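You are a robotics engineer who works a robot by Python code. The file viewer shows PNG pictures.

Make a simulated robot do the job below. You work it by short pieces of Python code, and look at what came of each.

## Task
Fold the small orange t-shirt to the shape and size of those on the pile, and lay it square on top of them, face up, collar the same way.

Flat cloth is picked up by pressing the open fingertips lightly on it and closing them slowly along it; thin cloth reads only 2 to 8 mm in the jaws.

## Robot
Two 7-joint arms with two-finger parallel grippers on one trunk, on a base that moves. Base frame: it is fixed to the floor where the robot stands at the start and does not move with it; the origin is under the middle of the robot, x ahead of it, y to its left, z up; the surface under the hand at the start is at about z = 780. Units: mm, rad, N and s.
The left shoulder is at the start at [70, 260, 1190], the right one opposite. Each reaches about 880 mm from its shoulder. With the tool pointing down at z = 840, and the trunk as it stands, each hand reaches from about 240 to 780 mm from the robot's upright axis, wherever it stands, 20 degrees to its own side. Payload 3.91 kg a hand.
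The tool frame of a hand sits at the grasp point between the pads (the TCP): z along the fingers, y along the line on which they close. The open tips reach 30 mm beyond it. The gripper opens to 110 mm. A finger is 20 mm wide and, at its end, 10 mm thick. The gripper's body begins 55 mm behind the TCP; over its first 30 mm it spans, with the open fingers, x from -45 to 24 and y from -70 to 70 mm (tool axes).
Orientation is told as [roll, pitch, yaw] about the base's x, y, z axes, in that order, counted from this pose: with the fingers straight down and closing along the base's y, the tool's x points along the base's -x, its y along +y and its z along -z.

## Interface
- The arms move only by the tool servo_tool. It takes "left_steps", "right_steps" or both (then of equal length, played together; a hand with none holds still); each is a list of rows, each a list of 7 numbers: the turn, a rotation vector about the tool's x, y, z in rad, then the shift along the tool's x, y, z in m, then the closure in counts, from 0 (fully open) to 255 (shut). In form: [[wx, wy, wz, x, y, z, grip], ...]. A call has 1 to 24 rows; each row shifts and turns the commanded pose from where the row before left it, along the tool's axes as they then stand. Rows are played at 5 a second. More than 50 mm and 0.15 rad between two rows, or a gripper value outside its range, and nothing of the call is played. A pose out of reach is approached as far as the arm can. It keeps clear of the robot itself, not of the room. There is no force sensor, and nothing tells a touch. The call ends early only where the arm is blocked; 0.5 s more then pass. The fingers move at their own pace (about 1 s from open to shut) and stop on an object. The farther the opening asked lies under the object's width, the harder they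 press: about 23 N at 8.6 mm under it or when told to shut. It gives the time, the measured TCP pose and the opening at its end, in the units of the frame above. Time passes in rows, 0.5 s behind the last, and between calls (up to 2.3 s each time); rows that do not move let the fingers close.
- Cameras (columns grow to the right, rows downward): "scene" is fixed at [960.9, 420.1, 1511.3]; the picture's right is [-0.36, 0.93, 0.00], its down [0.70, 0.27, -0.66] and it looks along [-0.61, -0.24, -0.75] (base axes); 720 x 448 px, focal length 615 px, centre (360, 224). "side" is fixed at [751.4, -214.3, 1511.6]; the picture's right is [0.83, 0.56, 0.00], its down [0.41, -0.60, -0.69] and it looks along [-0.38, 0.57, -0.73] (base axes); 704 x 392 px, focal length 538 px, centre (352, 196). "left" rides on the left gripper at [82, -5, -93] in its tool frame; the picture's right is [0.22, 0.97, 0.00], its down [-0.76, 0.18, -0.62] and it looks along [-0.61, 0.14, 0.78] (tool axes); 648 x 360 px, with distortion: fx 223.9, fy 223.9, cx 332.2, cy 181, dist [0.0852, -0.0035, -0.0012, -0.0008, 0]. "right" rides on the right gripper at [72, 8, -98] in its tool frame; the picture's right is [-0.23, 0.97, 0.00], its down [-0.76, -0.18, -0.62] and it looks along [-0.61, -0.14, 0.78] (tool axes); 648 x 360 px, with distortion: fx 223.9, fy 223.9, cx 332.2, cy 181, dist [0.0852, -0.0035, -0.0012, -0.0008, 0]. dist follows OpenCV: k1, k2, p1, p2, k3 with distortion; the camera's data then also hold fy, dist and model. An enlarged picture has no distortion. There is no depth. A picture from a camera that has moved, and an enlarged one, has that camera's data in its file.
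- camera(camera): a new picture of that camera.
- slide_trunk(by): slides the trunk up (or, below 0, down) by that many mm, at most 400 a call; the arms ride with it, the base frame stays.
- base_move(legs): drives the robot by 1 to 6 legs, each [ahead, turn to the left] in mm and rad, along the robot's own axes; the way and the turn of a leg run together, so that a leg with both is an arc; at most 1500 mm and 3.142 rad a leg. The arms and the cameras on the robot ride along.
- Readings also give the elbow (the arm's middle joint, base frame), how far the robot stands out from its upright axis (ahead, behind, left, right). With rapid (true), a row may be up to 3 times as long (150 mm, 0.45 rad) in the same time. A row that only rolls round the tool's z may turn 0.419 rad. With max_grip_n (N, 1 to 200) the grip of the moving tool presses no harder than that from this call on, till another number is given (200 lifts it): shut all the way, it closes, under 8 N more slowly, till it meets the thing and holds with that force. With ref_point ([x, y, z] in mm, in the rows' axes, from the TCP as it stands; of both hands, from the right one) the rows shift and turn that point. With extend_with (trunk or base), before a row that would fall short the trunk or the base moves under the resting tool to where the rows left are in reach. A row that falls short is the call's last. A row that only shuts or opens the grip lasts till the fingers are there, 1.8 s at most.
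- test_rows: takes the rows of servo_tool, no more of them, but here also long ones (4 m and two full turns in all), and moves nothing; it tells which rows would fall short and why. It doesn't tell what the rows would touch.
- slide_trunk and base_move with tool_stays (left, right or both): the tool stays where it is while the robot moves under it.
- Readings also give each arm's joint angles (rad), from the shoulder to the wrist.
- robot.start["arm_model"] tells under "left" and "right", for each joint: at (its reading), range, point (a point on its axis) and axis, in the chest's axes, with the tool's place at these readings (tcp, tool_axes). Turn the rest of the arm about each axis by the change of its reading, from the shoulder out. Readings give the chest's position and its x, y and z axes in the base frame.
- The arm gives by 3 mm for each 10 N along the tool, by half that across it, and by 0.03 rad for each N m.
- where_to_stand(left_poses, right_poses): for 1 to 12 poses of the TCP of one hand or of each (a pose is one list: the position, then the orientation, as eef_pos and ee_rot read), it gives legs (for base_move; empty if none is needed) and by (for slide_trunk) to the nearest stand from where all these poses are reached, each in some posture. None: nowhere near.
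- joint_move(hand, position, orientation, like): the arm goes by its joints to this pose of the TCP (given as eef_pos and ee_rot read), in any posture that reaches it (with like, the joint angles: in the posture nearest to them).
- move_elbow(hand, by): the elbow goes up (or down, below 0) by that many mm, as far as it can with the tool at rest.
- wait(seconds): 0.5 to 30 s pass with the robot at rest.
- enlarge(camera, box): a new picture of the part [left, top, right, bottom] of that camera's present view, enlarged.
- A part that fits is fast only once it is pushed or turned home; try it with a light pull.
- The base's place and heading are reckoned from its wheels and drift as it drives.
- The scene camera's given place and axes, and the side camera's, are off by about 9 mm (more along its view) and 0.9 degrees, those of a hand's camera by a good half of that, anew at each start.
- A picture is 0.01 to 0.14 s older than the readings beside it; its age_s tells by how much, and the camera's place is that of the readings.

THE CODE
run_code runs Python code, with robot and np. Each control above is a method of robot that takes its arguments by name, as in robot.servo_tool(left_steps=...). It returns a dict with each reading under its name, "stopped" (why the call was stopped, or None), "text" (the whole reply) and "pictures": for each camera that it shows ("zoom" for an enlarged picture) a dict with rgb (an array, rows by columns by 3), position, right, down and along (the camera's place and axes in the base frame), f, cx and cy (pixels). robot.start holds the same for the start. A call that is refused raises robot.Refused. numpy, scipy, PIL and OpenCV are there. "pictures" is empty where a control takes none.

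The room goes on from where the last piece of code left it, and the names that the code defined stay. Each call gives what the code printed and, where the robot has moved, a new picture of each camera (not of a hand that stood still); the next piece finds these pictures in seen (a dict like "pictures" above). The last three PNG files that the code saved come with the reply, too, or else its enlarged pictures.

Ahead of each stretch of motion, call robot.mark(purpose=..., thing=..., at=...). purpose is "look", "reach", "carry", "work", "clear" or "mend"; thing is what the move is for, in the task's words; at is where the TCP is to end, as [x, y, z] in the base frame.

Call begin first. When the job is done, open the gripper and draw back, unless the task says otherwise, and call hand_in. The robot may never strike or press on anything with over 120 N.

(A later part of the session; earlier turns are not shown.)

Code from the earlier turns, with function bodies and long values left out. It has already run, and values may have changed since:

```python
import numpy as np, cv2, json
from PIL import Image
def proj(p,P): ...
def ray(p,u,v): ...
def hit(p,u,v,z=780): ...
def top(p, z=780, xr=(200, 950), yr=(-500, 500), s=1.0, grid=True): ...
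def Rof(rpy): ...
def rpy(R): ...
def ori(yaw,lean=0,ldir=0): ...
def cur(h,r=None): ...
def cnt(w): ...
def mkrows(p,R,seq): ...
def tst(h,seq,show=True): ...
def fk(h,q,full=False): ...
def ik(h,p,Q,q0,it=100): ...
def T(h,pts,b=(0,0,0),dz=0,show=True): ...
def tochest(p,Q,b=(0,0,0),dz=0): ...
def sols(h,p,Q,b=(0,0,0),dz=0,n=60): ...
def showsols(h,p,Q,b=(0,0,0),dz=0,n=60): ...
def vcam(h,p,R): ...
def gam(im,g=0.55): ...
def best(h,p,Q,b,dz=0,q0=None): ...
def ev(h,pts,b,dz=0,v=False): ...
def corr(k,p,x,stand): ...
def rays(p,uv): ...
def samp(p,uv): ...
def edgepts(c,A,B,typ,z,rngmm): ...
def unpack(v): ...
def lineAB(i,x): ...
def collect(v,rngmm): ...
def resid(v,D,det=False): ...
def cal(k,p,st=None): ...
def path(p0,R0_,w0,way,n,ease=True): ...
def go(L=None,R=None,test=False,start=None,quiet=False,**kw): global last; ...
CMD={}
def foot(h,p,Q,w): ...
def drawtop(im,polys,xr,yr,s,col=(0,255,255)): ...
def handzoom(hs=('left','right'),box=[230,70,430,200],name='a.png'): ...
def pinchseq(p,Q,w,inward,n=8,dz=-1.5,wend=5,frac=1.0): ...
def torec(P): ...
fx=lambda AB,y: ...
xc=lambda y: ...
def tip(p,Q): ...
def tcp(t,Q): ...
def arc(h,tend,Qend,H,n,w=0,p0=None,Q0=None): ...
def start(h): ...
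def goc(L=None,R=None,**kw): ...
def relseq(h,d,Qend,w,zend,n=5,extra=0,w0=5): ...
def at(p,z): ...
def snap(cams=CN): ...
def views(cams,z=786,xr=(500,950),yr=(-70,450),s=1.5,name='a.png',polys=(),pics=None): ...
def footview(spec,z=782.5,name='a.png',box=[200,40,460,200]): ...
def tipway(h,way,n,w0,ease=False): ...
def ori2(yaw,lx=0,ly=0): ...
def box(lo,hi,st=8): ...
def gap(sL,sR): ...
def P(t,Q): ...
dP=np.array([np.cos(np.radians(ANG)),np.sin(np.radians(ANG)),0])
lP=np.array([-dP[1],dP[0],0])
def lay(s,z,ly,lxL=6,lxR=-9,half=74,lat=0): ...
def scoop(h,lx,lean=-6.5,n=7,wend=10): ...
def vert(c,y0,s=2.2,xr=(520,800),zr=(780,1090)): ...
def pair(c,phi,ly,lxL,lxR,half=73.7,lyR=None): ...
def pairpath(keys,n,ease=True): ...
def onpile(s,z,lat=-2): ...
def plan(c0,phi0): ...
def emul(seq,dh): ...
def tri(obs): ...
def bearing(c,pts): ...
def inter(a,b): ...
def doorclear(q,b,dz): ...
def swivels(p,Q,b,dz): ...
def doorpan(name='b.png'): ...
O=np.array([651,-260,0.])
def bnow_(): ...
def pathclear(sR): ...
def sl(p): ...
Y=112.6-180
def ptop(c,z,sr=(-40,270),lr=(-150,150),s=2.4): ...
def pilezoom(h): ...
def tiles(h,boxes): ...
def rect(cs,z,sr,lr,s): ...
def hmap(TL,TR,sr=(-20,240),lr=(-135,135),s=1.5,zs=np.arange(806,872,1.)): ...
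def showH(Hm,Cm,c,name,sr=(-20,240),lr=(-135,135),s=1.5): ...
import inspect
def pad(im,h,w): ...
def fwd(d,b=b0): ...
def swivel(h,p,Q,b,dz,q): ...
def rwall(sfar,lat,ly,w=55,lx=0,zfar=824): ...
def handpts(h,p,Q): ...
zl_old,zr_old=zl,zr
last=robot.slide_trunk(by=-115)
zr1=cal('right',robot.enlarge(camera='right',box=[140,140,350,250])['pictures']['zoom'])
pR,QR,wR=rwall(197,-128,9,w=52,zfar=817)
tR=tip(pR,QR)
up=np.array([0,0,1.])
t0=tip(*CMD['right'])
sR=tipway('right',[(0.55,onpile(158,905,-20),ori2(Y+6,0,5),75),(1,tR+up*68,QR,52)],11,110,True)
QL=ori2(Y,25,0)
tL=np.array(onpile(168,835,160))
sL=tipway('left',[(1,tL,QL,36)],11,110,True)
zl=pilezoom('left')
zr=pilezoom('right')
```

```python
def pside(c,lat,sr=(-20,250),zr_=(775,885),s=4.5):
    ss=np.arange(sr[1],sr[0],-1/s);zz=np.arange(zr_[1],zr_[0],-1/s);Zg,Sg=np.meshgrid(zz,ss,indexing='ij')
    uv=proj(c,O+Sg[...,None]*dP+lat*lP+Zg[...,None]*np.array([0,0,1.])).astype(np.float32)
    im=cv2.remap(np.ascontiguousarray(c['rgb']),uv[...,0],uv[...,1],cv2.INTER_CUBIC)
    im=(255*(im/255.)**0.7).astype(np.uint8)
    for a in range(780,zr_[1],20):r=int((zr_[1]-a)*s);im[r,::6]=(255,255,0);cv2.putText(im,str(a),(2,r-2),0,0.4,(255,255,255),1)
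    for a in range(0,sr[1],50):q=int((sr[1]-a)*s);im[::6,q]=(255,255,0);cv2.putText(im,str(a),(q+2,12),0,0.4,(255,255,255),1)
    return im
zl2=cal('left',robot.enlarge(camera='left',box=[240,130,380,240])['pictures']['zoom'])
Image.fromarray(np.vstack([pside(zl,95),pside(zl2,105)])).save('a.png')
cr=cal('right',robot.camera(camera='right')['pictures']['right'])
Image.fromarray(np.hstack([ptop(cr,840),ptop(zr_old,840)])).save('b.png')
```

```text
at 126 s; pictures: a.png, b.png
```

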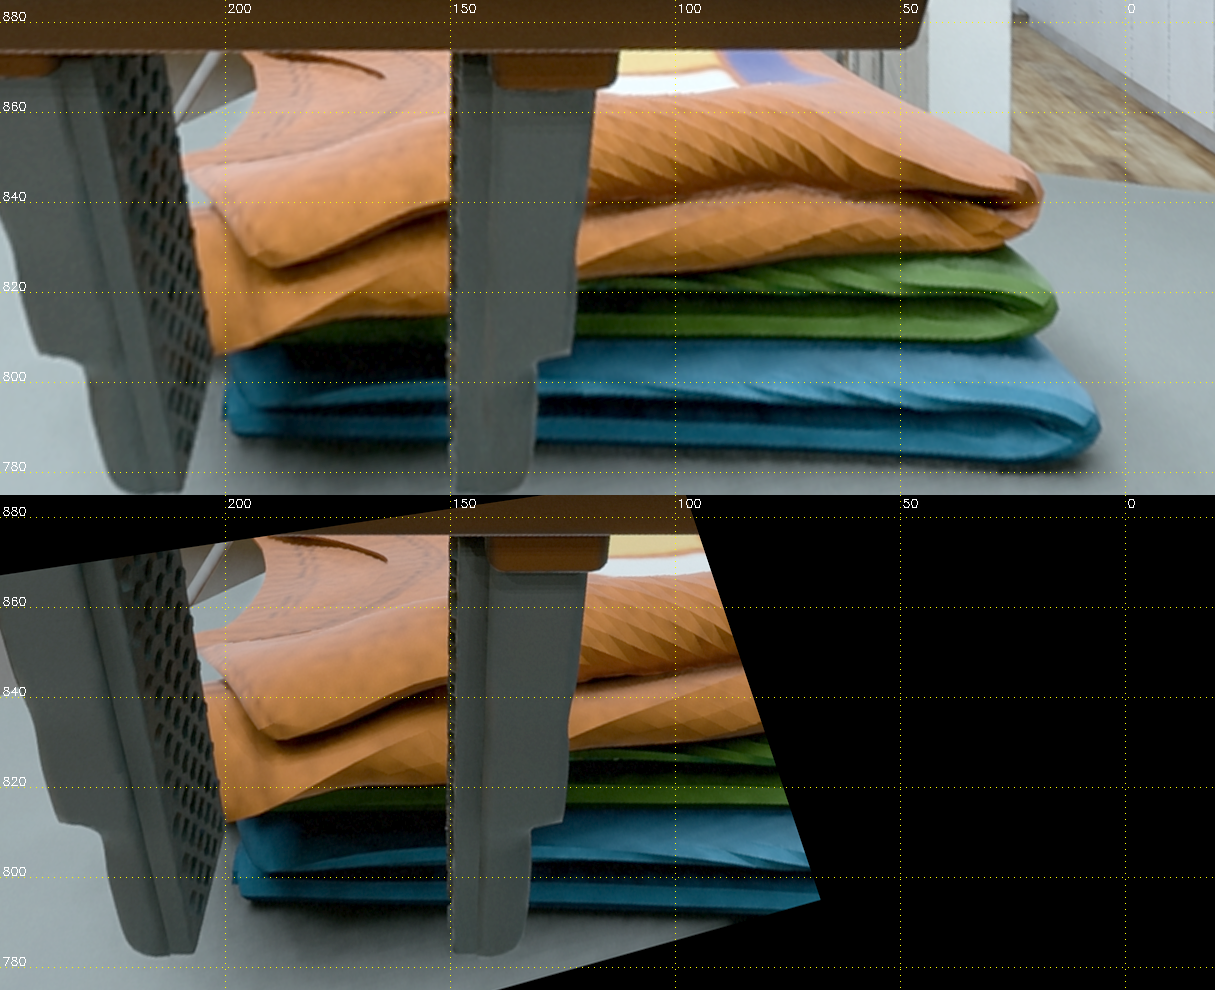

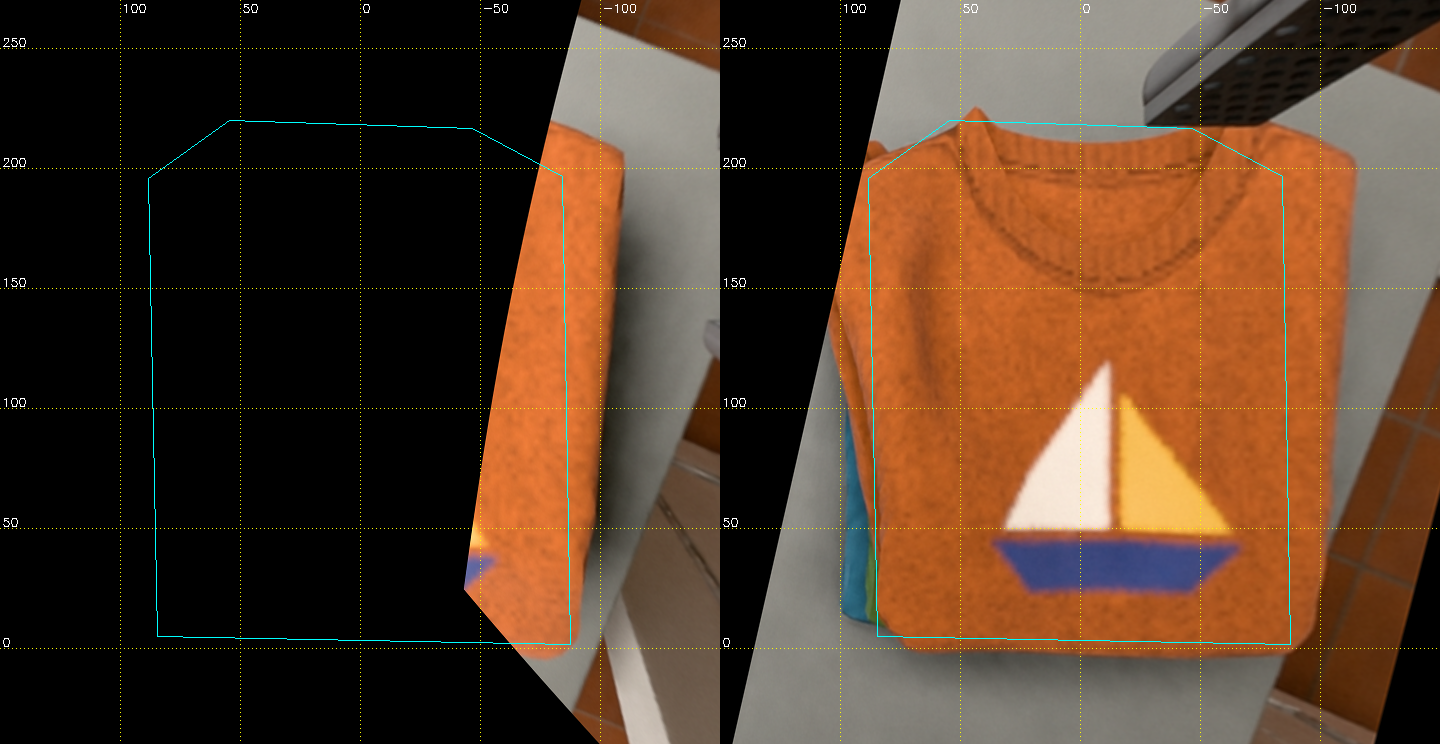

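```python
def rw(lat,dz=0):
    p,Q,w=rwall(197,lat,9,w=52,zfar=817);return tip(p,Q)+[0,0,dz]
n=15
sR=tipway('right',[(2/n,rw(-124,34),QR,52),(5/n,rw(-115,1),QR,52),(7/n,rw(-109),QR,52),(1,rw(-90),QR,52)],n,52)
sL=tipway('left',[(5/n,onpile(168,810,128),ori2(Y,17,0),36),(7/n,onpile(168,809,115),ori2(Y,17,0),36),(9.5/n,onpile(168,811,104),ori2(Y,17,0),36),(12/n,onpile(168,821,94),ori2(Y,22,0),36),(1,onpile(168,823,80),ori2(Y,35,0),36)],n,36)
for a,b in zip(sL,sR):print(np.round(sl(tip(a[0],a[1]))),np.round(sl(tip(b[0],b[1]))))
print(gap(sL,sR),pathclear(sR));r=goc(sL,sR,test=True)
```

```text
[168. 154. 827.] [ 166. -136.  862.]
[168. 147. 821.] [ 166. -134.  846.]
[168. 141. 815.] [ 166. -131.  832.]
[168. 134. 812.] [ 166. -128.  819.]
[168. 128. 810.] [ 166. -125.  813.]
[168. 121. 809.] [ 166. -122.  812.]
[168. 115. 809.] [ 166. -119.  812.]
[168. 110. 809.] [ 166. -116.  812.]
[168. 106. 810.] [ 166. -114.  812.]
[168. 102. 812.] [ 166. -111.  812.]
[168.  98. 817.] [ 166. -109.  812.]
[168.  94. 821.] [ 166. -106.  812.]
[168.  90. 822.] [ 166. -104.  812.]
[168.  85. 823.] [ 166. -102.  812.]
[168.  80. 823.] [ 166. -100.  812.]
[191. 177. 162. 148. 135. 126. 117. 110. 103.  98.  93.  89.  90.  90.
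  91.] [55, 55, 55, 56, 56, 55, 54, 53, 53, 52, 51, 51, 50, 50, 49]
left rows 15 max step 10.2 0.076
right rows 15 max step 18.6 0.0
every row is in reach
at 126 s; pictures: scene, side
```

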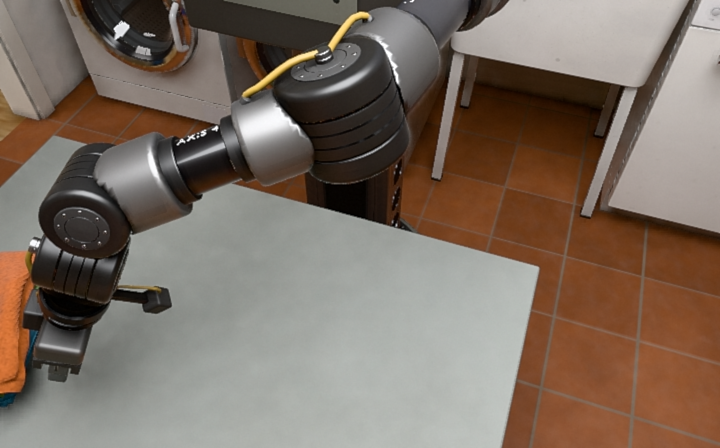

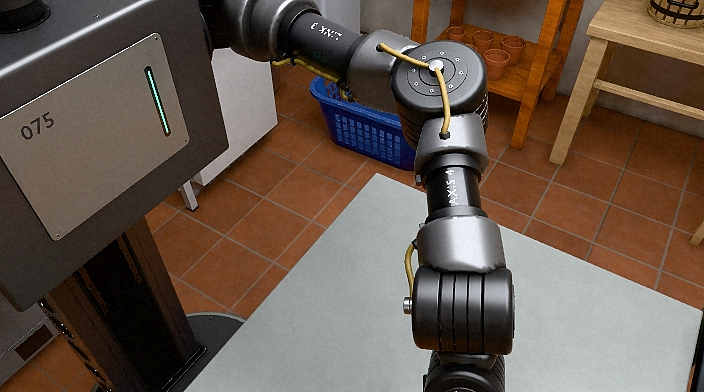

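```python
robot.mark(purpose='work',thing='square the sides of the orange t-shirt',at=[float(x) for x in sL[-1][0]])
r=goc(sL[:12],sR[:12]);print(last['right_elbow'],doorclear(np.array(last['right_joint angles']),bnow_(),last['chest position'][2]-1190))
restL,restR=sL[12:],sR[12:]
def two():
    a=robot.enlarge(camera='left',box=[130,40,450,230])['pictures']['zoom']['rgb'][::-1,::-1]
    b=robot.enlarge(camera='right',box=[100,0,460,200])['pictures']['zoom']['rgb']
    w=max(a.shape[1],b.shape[1]);Image.fromarray(gam(np.vstack([pad(a,a.shape[0],w),pad(b,b.shape[0],w)]))).resize((w*3//2,(a.shape[0]+b.shape[0])*3//2)).save('a.png')
    print(sl(tip(*cur('left'))),sl(tip(*cur('right'))))
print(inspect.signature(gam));two()
```

```text
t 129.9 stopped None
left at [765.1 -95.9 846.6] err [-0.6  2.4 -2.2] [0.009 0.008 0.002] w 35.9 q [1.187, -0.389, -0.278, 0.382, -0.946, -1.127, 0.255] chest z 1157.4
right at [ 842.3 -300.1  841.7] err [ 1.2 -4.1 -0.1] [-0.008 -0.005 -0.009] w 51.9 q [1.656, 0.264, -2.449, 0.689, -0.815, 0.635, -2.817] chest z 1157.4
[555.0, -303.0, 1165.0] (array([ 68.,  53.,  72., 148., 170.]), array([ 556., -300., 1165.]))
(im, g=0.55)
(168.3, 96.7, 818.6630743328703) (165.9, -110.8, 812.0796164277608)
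at 130 s; pictures: scene, right, left, side, a.png
```

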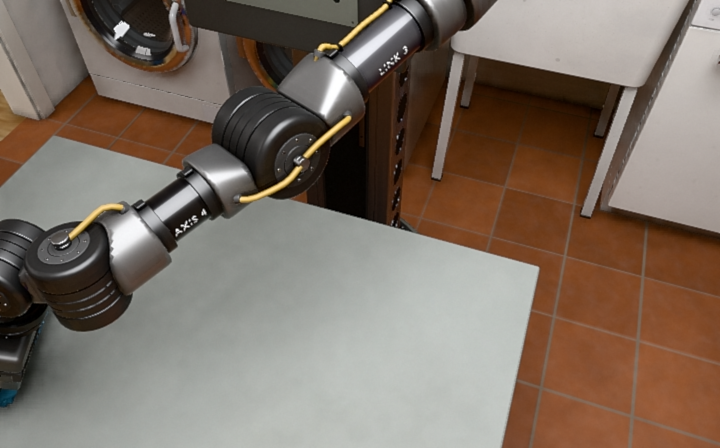

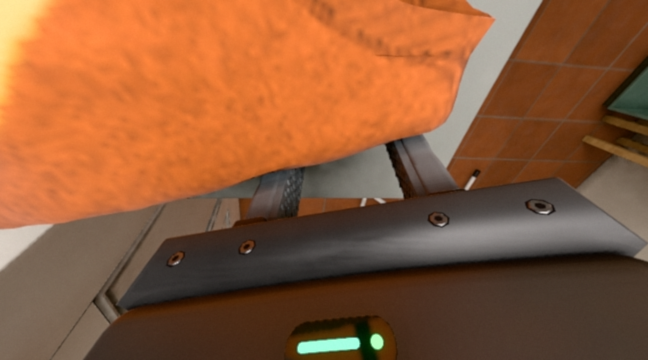

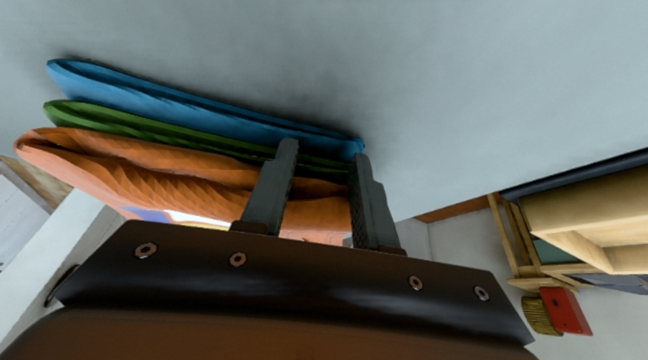

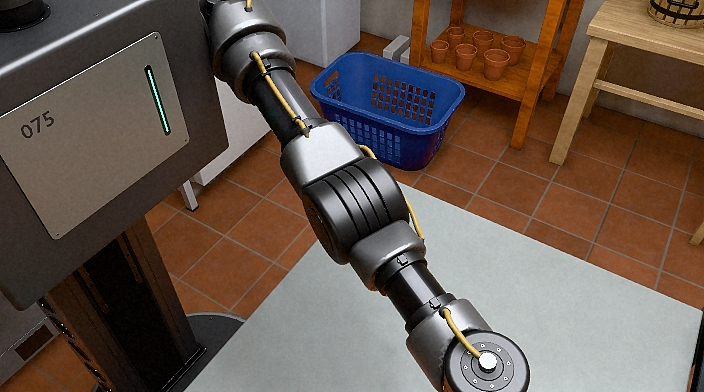

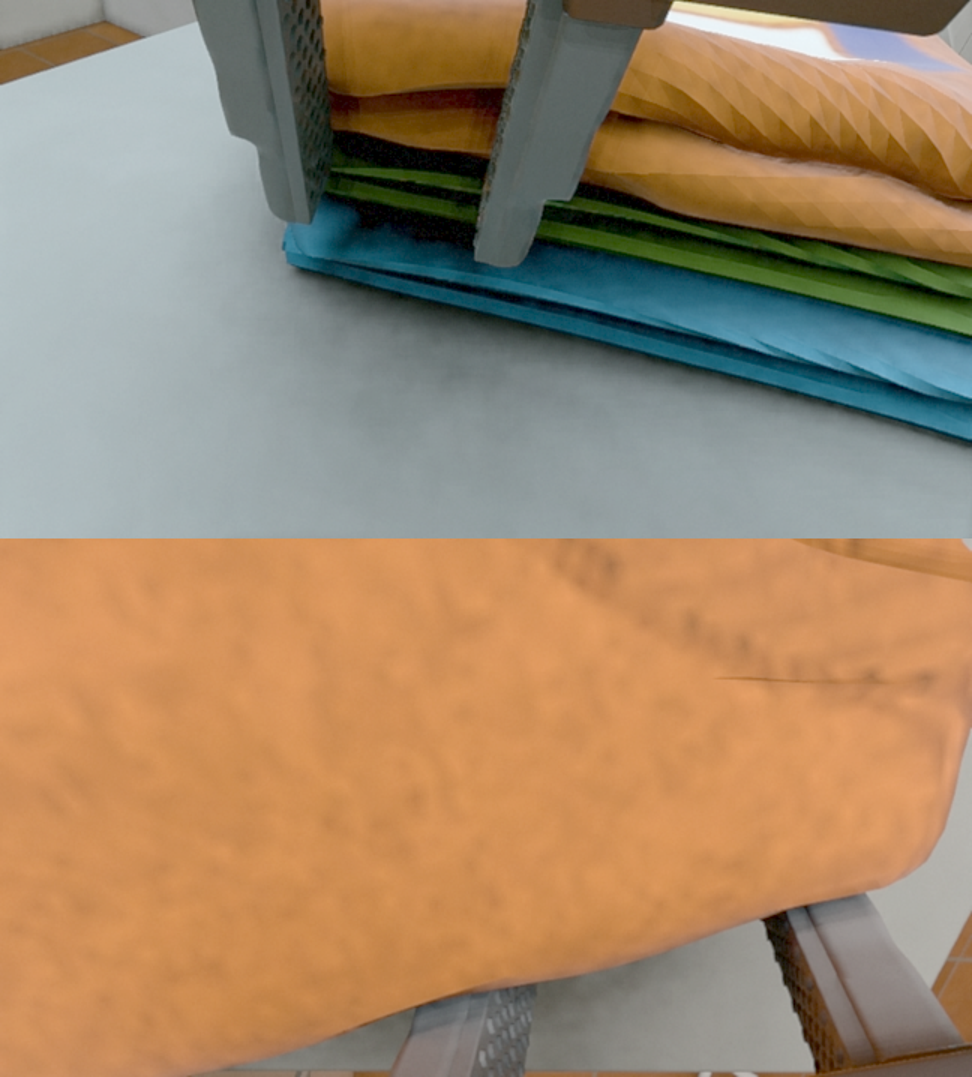

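```python
cl=cal('left',robot.camera(camera='left')['pictures']['left']);cr=cal('right',robot.camera(camera='right')['pictures']['right'])
zl2=cal('left',robot.enlarge(camera='left',box=[150,100,410,250])['pictures']['zoom'])
Image.fromarray(np.vstack([pside(cl,88),pside(zl2,88)])).save('a.png')
Image.fromarray(ptop(cr,843)).save('b.png');print(sl(cl['position']),sl(cr['position']))
r=goc(restL,restR,test=True)
```

```text
(156.2, 218.8, 909.1365455699815) (155.3, -37.0, 945.3509545476298)
left rows 3 max step 3.2 0.076
right rows 3 max step 2.2 0.0
every row is in reach
at 130 s; pictures: scene, side, a.png, b.png
```

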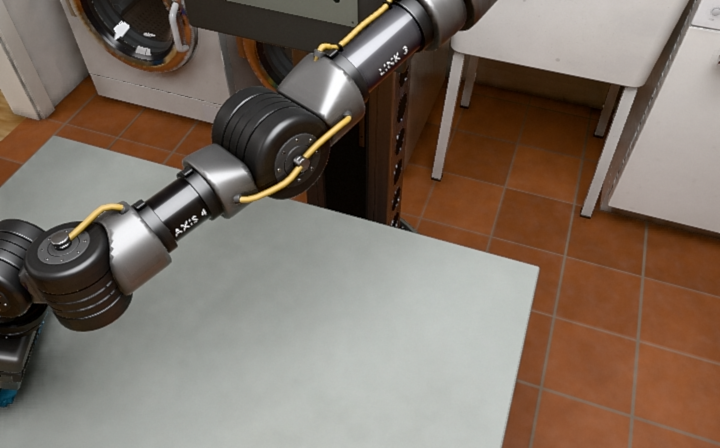

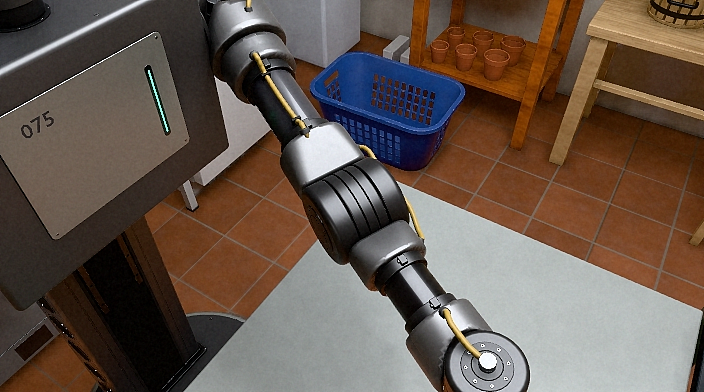

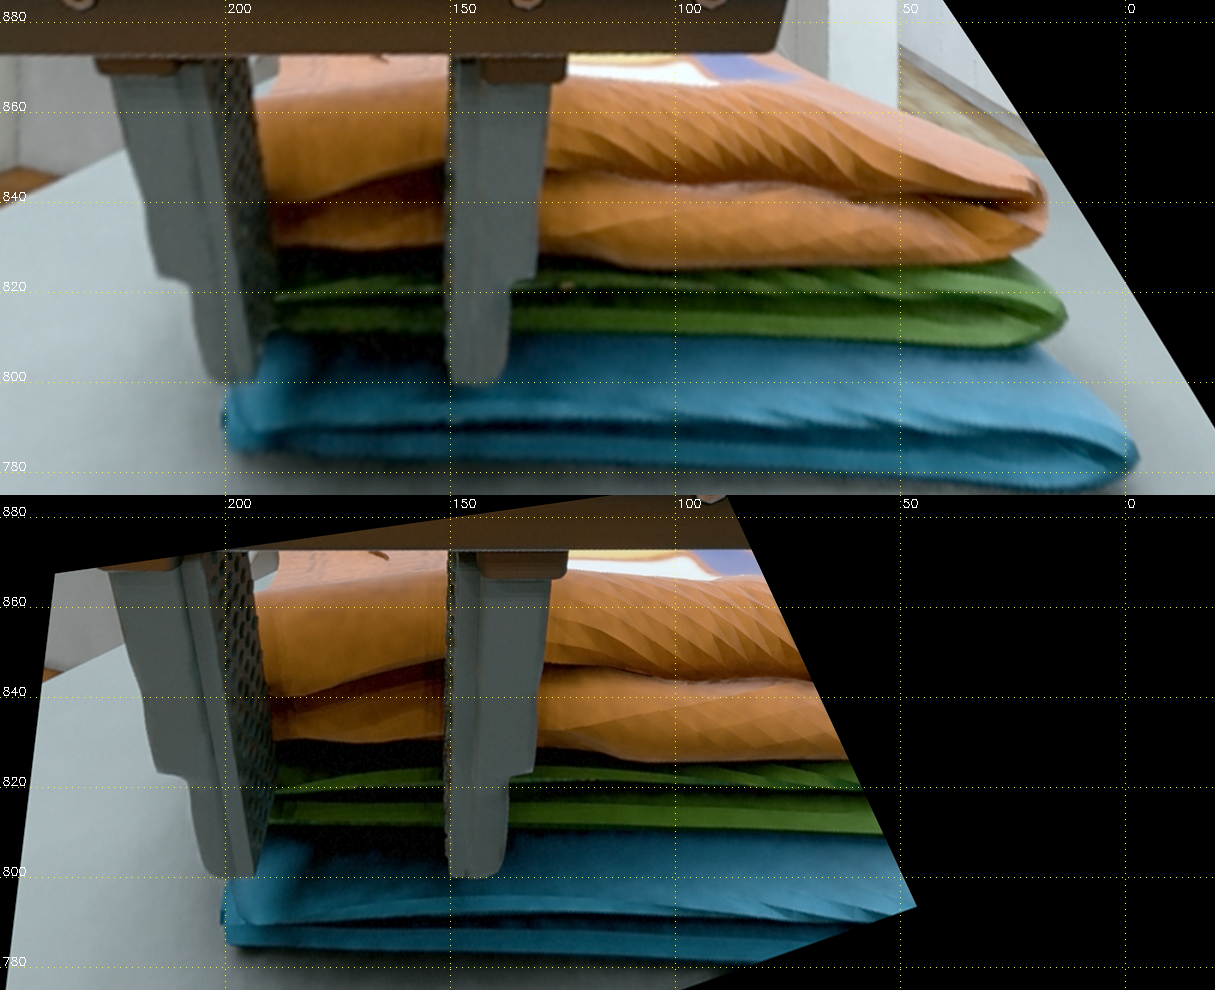

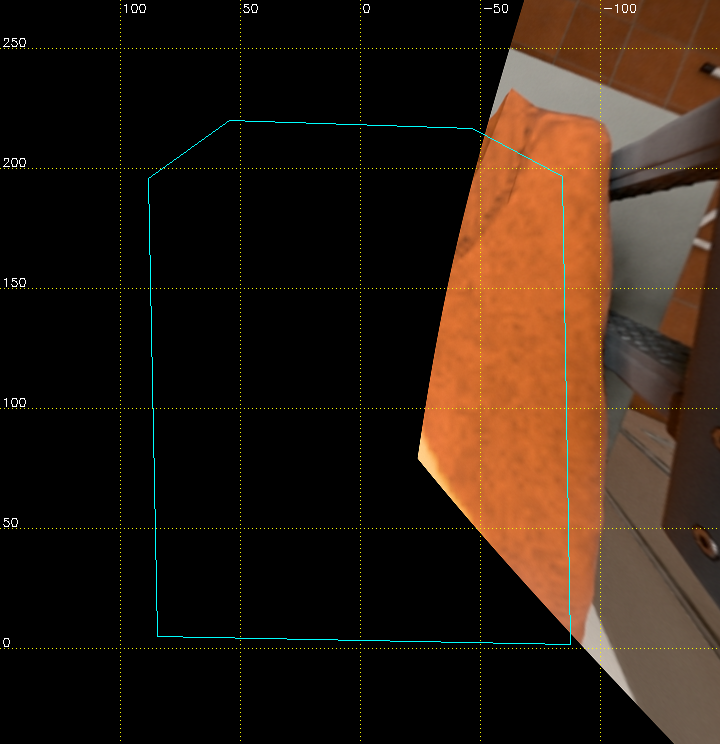

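```python
n=6
sR=tipway('right',[(1,rw(-86.5,1),QR,52)],n,52)
sL=tipway('left',[(0.35,onpile(168,825,88),ori2(Y,27,0),36),(1,onpile(168,827,76),ori2(Y,38,0),36)],n,36)
print(gap(sL,sR),pathclear(sR))
robot.mark(purpose='work',thing='square the sides of the orange t-shirt',at=[float(x) for x in sL[-1][0]])
r=goc(sL,sR)
def meas(latL=82):
    global cl,cr
    cl=cal('left',robot.camera(camera='left')['pictures']['left']);cr=cal('right',robot.camera(camera='right')['pictures']['right'])
    a=pside(cl,latL);b=ptop(cr,843)
    Image.fromarray(a).save('a.png');Image.fromarray(b).save('b.png');print('cams',sl(cl['position']),sl(cr['position']),'tips',sl(tip(*cur('left'))),sl(tip(*cur('right'))))
meas()
```

```text
[88. 87. 88. 88. 88. 88.] [50, 50, 49, 49, 49, 48]
t 131.7 stopped None
left at [768.9 -96.3 848.1] err [-0.9 11.9 -2.5] [0.032 0.015 0.013] w 35.7 q [0.997, -0.302, -0.281, 0.735, -1.038, -0.998, 0.346] chest z 1157.4
right at [ 842.4 -303.4  844.4] err [  5.  -16.4   1.6] [-0.035 -0.019 -0.046] w 52.3 q [1.669, 0.272, -2.433, 0.724, -0.836, 0.576, -2.786] chest z 1157.4
cams (155.8, 226.9, 882.7307215616812) (156.1, -36.5, 945.1316216277065) tips (171.9, 88.2, 823.8239231225937) (164.8, -115.0, 814.816482420585)
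at 132 s; pictures: scene, right, left, side, a.png, b.png
```

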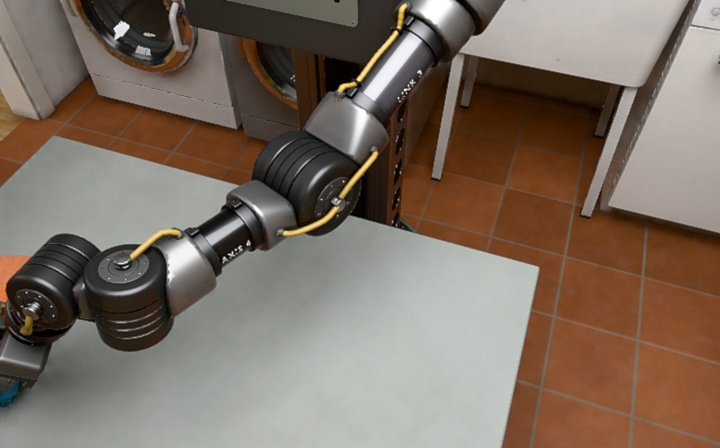

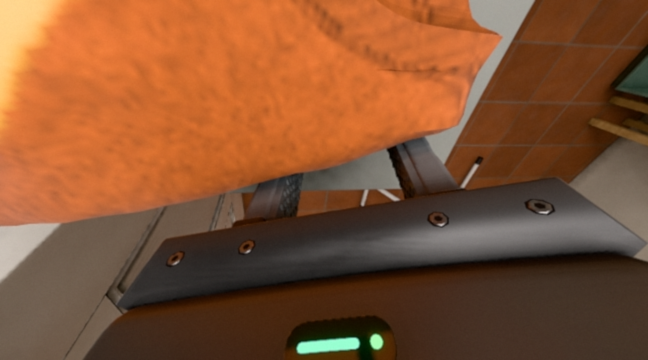

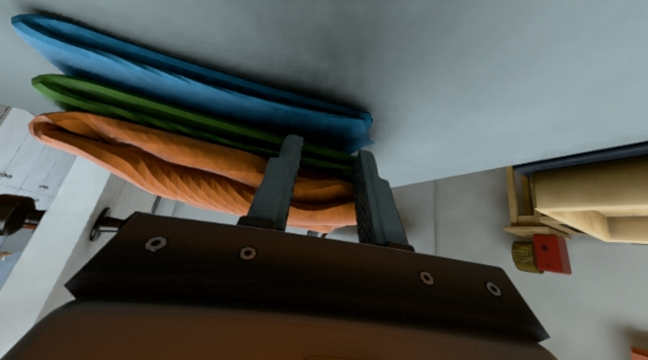

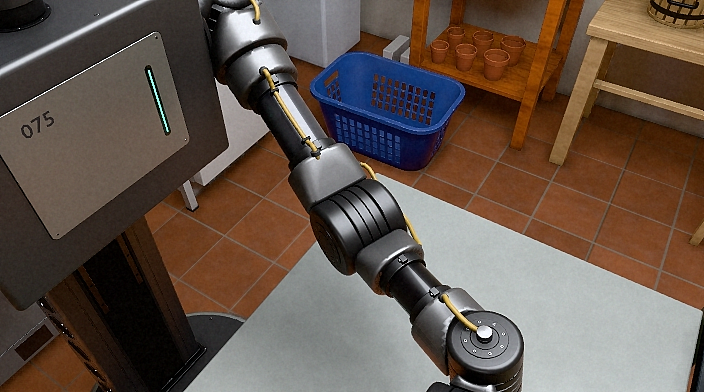

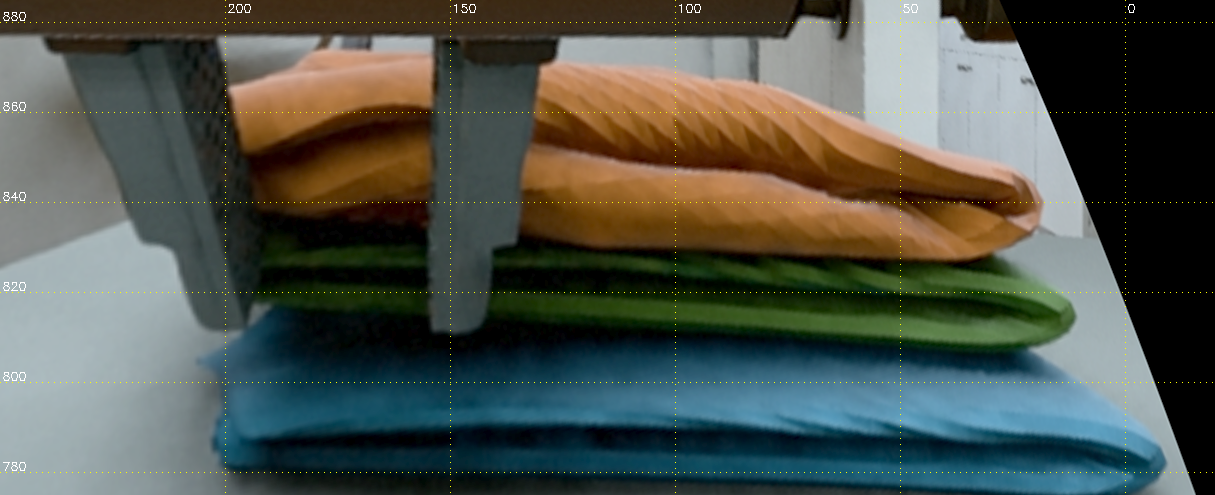

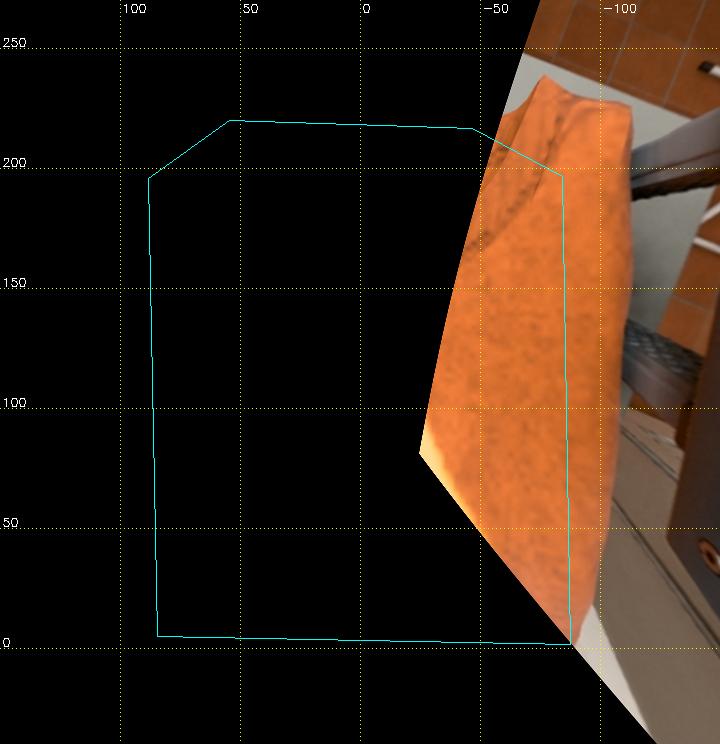

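```python
z1=cal('left',robot.enlarge(camera='left',box=[230,90,410,250])['pictures']['zoom'])
z2=cal('left',robot.enlarge(camera='left',box=[0,0,260,220])['pictures']['zoom'])
print(z1['rgb'].shape,z2['rgb'].shape)
Image.fromarray(np.vstack([pside(z1,85,sr=(100,240),zr_=(775,885),s=7)])).save('a.png')
zs2=cal('scene',robot.enlarge(camera='scene',box=[0,230,110,420])['pictures']['zoom'])
Image.fromarray(gam(zs2['rgb'],0.8)).save('b.png')
Image.fromarray(np.hstack([ptop(zl_old,812,lr=(-105,160)),ptop(cl,812,lr=(-105,160))])).save('c.png')
```

```text
(359, 648, 3) (359, 648, 3)
Traceback (most recent call last):
  File "code98", line 4, in <module>
    Image.fromarray(np.vstack([pside(z1,85,sr=(100,240),zr_=(775,885),s=7)])).save('a.png')
                               ~~~~~^^^^^^^^^^^^^^^^^^^^^^^^^^^^^^^^^^^^^^
  File "code93", line 7, in pside
    for a in range(0,sr[1],50):q=int((sr[1]-a)*s);im[::6,q]=(255,255,0);cv2.putText(im,str(a),(q+2,12),0,0.4,(255,255,255),1)
                                                  ~~^^^^^^^
IndexError: index 1680 is out of bounds for axis 1 with size 980
at 132 s; pictures: 337_zoom.png, 338_zoom.png
```

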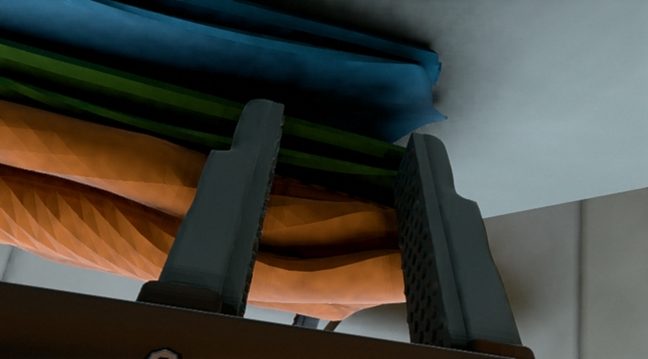

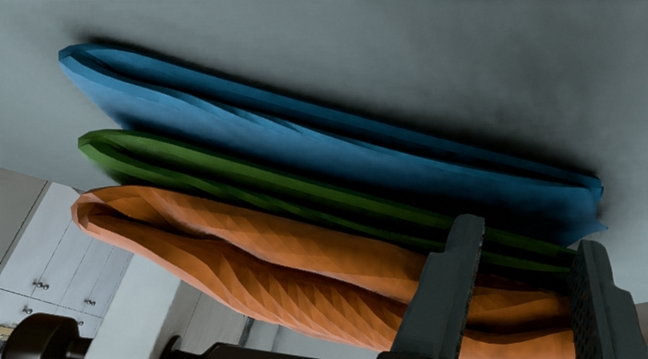

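```python
def pside(c,lat,sr=(-20,250),zr_=(775,885),s=4.5):
    ss=np.arange(sr[1],sr[0],-1/s);zz=np.arange(zr_[1],zr_[0],-1/s);Zg,Sg=np.meshgrid(zz,ss,indexing='ij')
    uv=proj(c,O+Sg[...,None]*dP+lat*lP+Zg[...,None]*np.array([0,0,1.])).astype(np.float32)
    im=cv2.remap(np.ascontiguousarray(c['rgb']),uv[...,0],uv[...,1],cv2.INTER_CUBIC)
    im=(255*(im/255.)**0.6).astype(np.uint8)
    for a in range(780,zr_[1],10):r=int((zr_[1]-a)*s);im[r,::8]=(255,255,0);cv2.putText(im,str(a),(2,r-2),0,0.4,(255,255,255),1)
    for a in range(0,sr[1],50):
        if a>sr[0]:q=int((sr[1]-a)*s);im[::6,q]=(255,255,0);cv2.putText(im,str(a),(q+2,12),0,0.4,(255,255,255),1)
    return im
Image.fromarray(pside(z1,80,sr=(100,240),s=7)).save('a.png')
zs2=cal('scene',robot.enlarge(camera='scene',box=[0,230,110,420])['pictures']['zoom'])
Image.fromarray(gam(np.hstack([ptop(zs_,800,lr=(-105,160)),ptop(zs2,800,lr=(-105,160))]),0.8)).save('b.png')
Image.fromarray(gam(np.hstack([ptop(zl_old,810,lr=(-105,160)),ptop(z2,810,lr=(-105,160))]),0.7)).save('c.png')
```

```text
at 132 s; pictures: a.png, b.png, c.png
```

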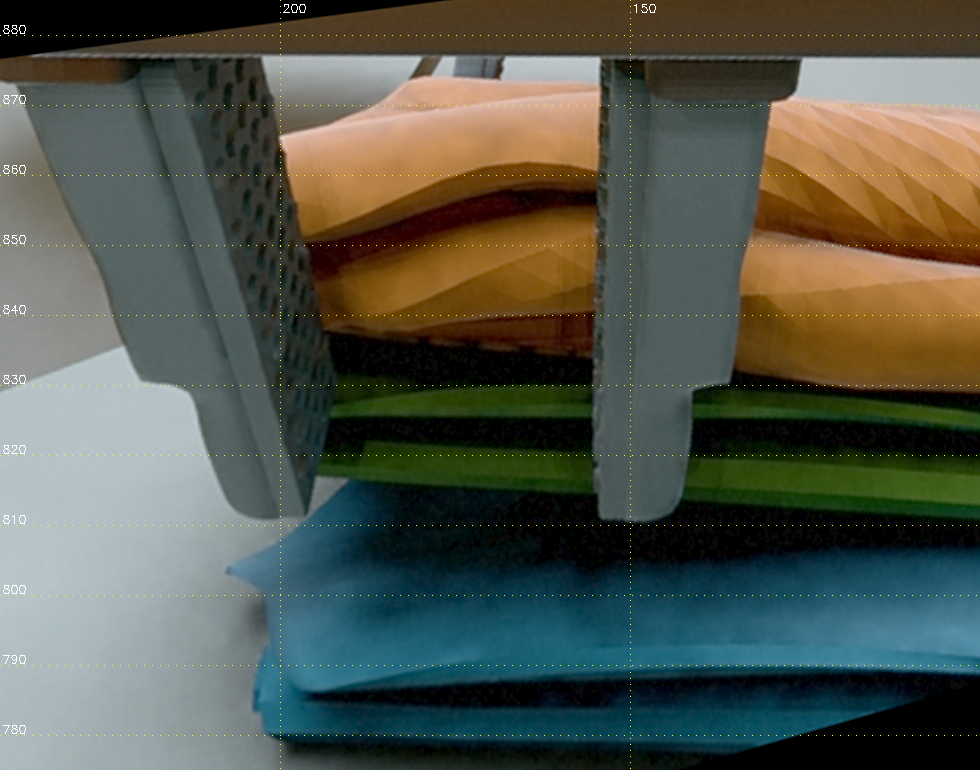

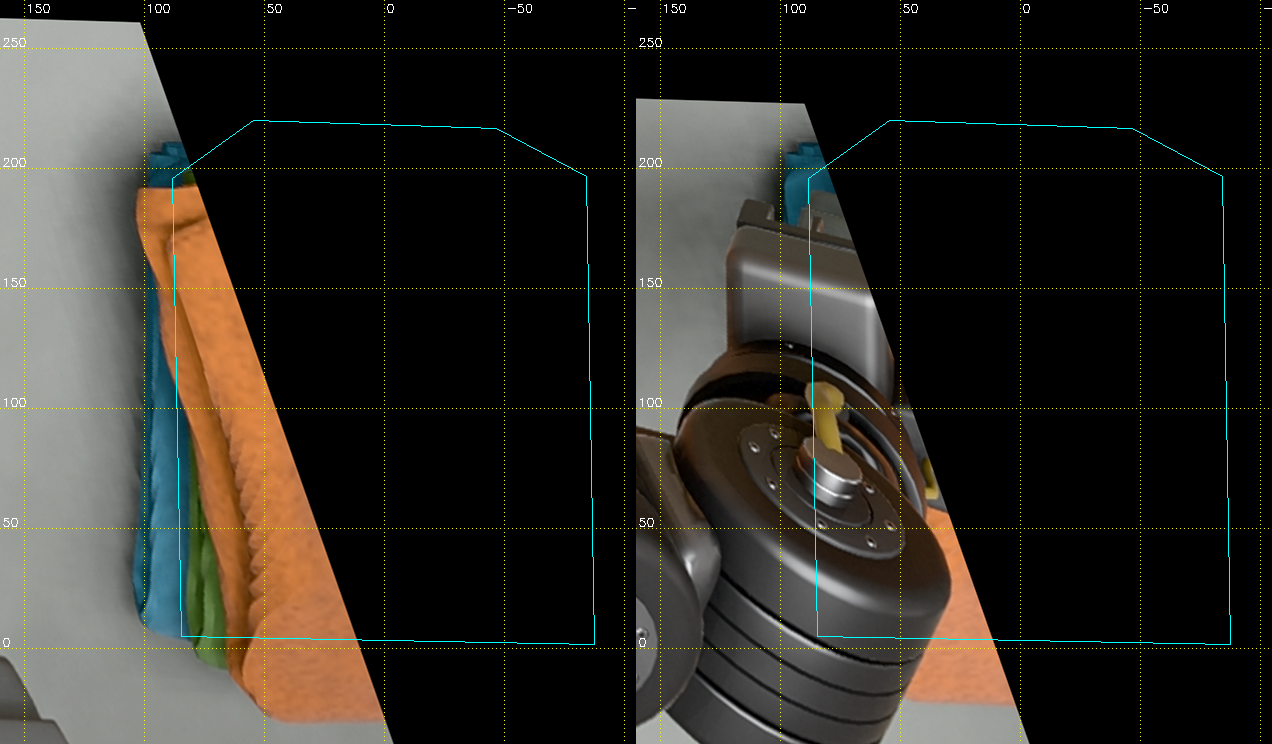

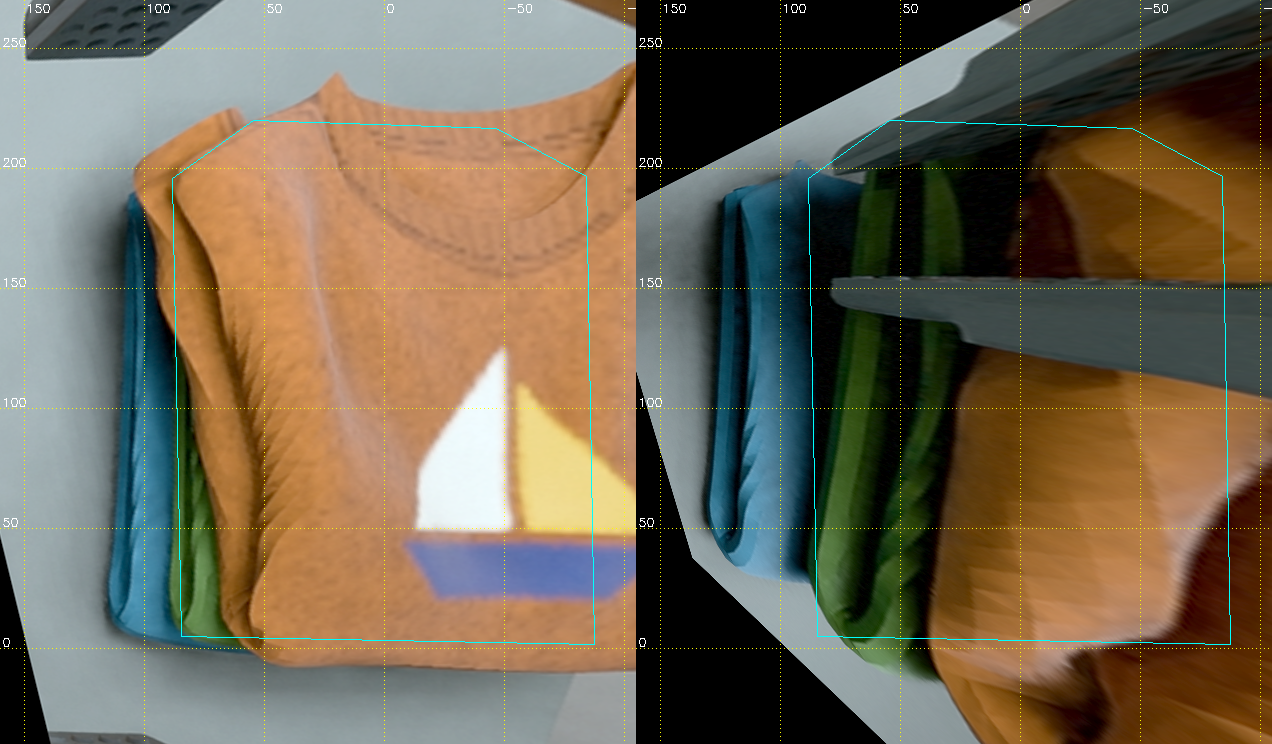

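```python
n=9
QL=ori2(Y,38,0)
sR=tipway('right',[(3/n,rw(-105.5,0),QR,52),(4/n,rw(-105.5,0),QR,52),(1,rw(-93.5,0),QR,52)],n,52)
sL=tipway('left',[(3/n,onpile(170,824,91),QL,36),(4/n,onpile(170,824.5,94),QL,36),(1,onpile(169,828,95),QL,36)],n,36)
robot.mark(purpose='mend',thing='green shirt of the pile, nudged aside',at=[float(x) for x in sR[-1][0]])
r=goc(sL,sR)
meas(88)
z2=cal('left',robot.camera(camera='left')['pictures']['left'])
Image.fromarray(gam(np.hstack([ptop(zl,805,lr=(-105,160)),ptop(z2,805,lr=(-105,160))]),0.7)).save('c.png')
```

```text
t 135.1 stopped None
left at [763.9 -91.  851.3] err [ 0.5 -0.7 -0.3] [-0.     0.002  0.   ] w 35.9 q [0.963, -0.286, -0.262, 0.805, -1.094, -0.993, 0.374] chest z 1157.4
right at [ 841.  -294.3  841.5] err [ 1.  -0.9 -0.3] [ 0.003 -0.001  0.001] w 51.9 q [1.66, 0.264, -2.443, 0.705, -0.81, 0.634, -2.813] chest z 1157.4
cams (154.4, 235.2, 881.7027810074876) (155.3, -32.2, 945.8571541053664) tips (169.1, 94.2, 827.6555674268011) (167.0, -104.6, 811.8784760048841)
at 135 s; pictures: scene, right, left, side, a.png, b.png, c.png
```

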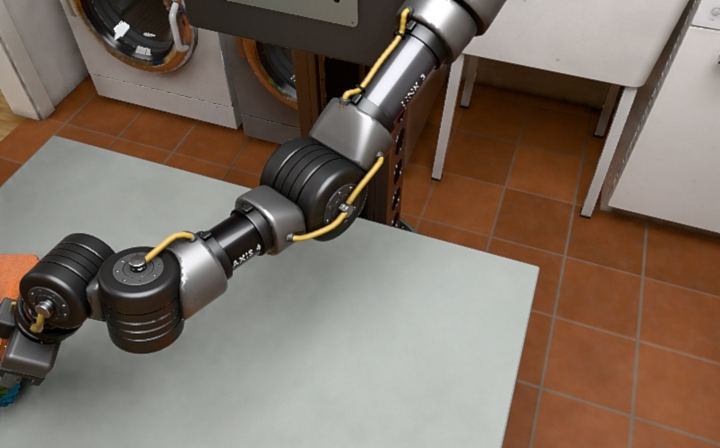

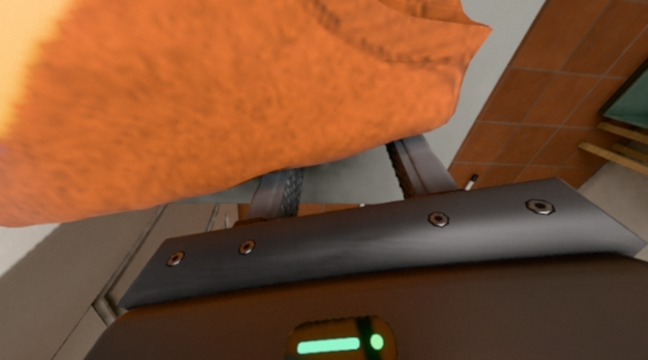

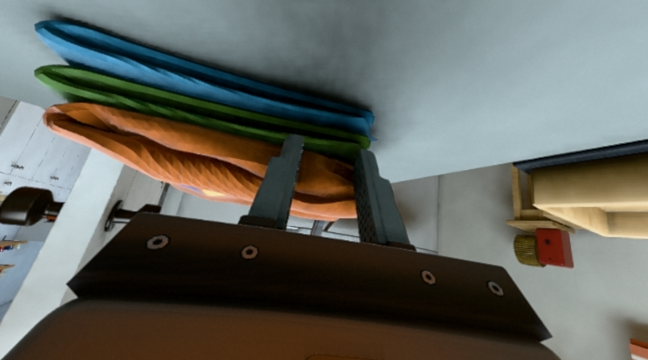

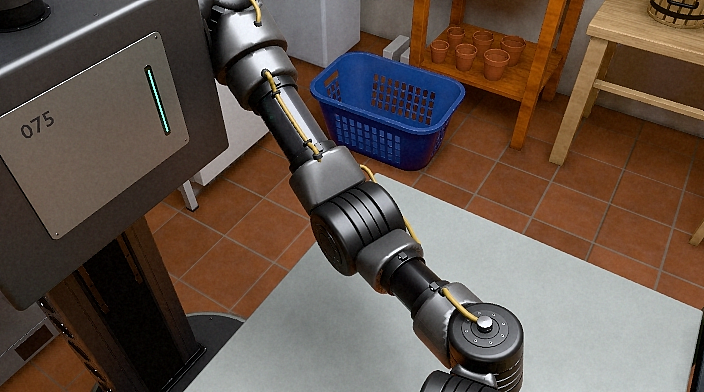

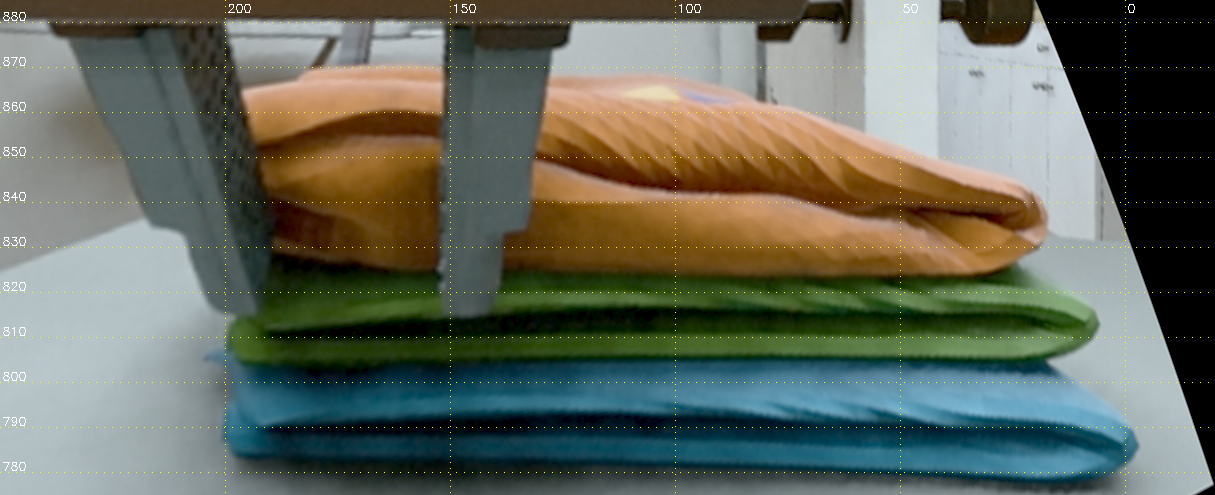

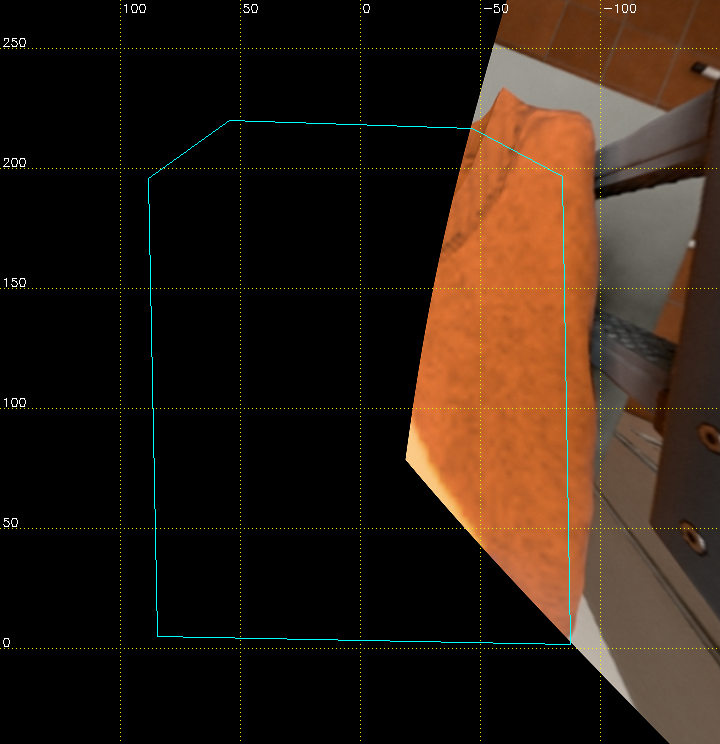

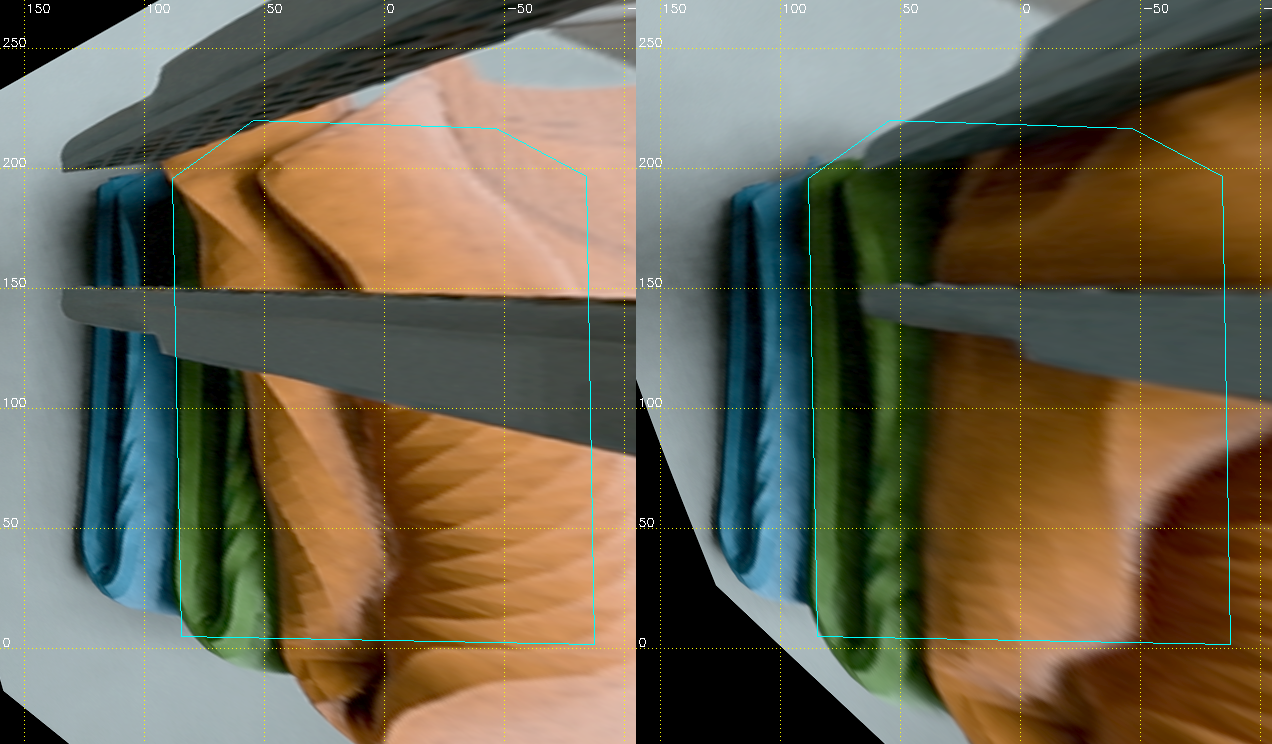

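```python
pR2,QR2,_=rwall(194,-108,8,w=46,zfar=831)
def rw2(lat,dz=0):
    p,Q,w=rwall(194,lat,8,w=46,zfar=831);return tip(p,Q)+[0,0,dz]
n=6
sR=tipway('right',[(0.5,rw2(-106,-10),QR2,49),(1,rw2(-111),QR2,46)],n,52)
sL=tipway('left',[(1,onpile(168,819.5,113),ori2(Y,30,0),36)],n,36,True)
r=goc(sL,sR,test=True);print(pathclear(sR))
if 'every row' in r['text']:
    robot.mark(purpose='mend',thing='sides of the orange t-shirt',at=[float(x) for x in sL[-1][0]])
    r=goc(sL,sR)
    meas(98)
```

```text
left rows 6 max step 3.2 0.028
right rows 6 max step 5.3 0.006
every row is in reach
[53, 57, 59, 60, 60, 60]
t 136.8 stopped None
left at [757.8 -78.4 845.2] err [ 0.9 -1.1 -0.3] [-0.004 -0.004  0.001] w 35.9 q [1.011, -0.298, -0.265, 0.737, -1.155, -1.1, 0.431] chest z 1157.4
right at [ 848.2 -310.6  856.5] err [ 1.1 -1.2 -0.3] [0.001 0.005 0.001] w 46.0 q [1.651, 0.222, -2.545, 0.571, -0.801, 0.787, -2.838] chest z 1157.4
cams (154.1, 244.5, 891.1103629587634) (157.9, -50.4, 961.434546358596) tips (168.5, 111.5, 819.3006866276668) (166.7, -122.4, 826.7771463893823)
at 137 s; pictures: scene, right, left, side, a.png, b.png
```

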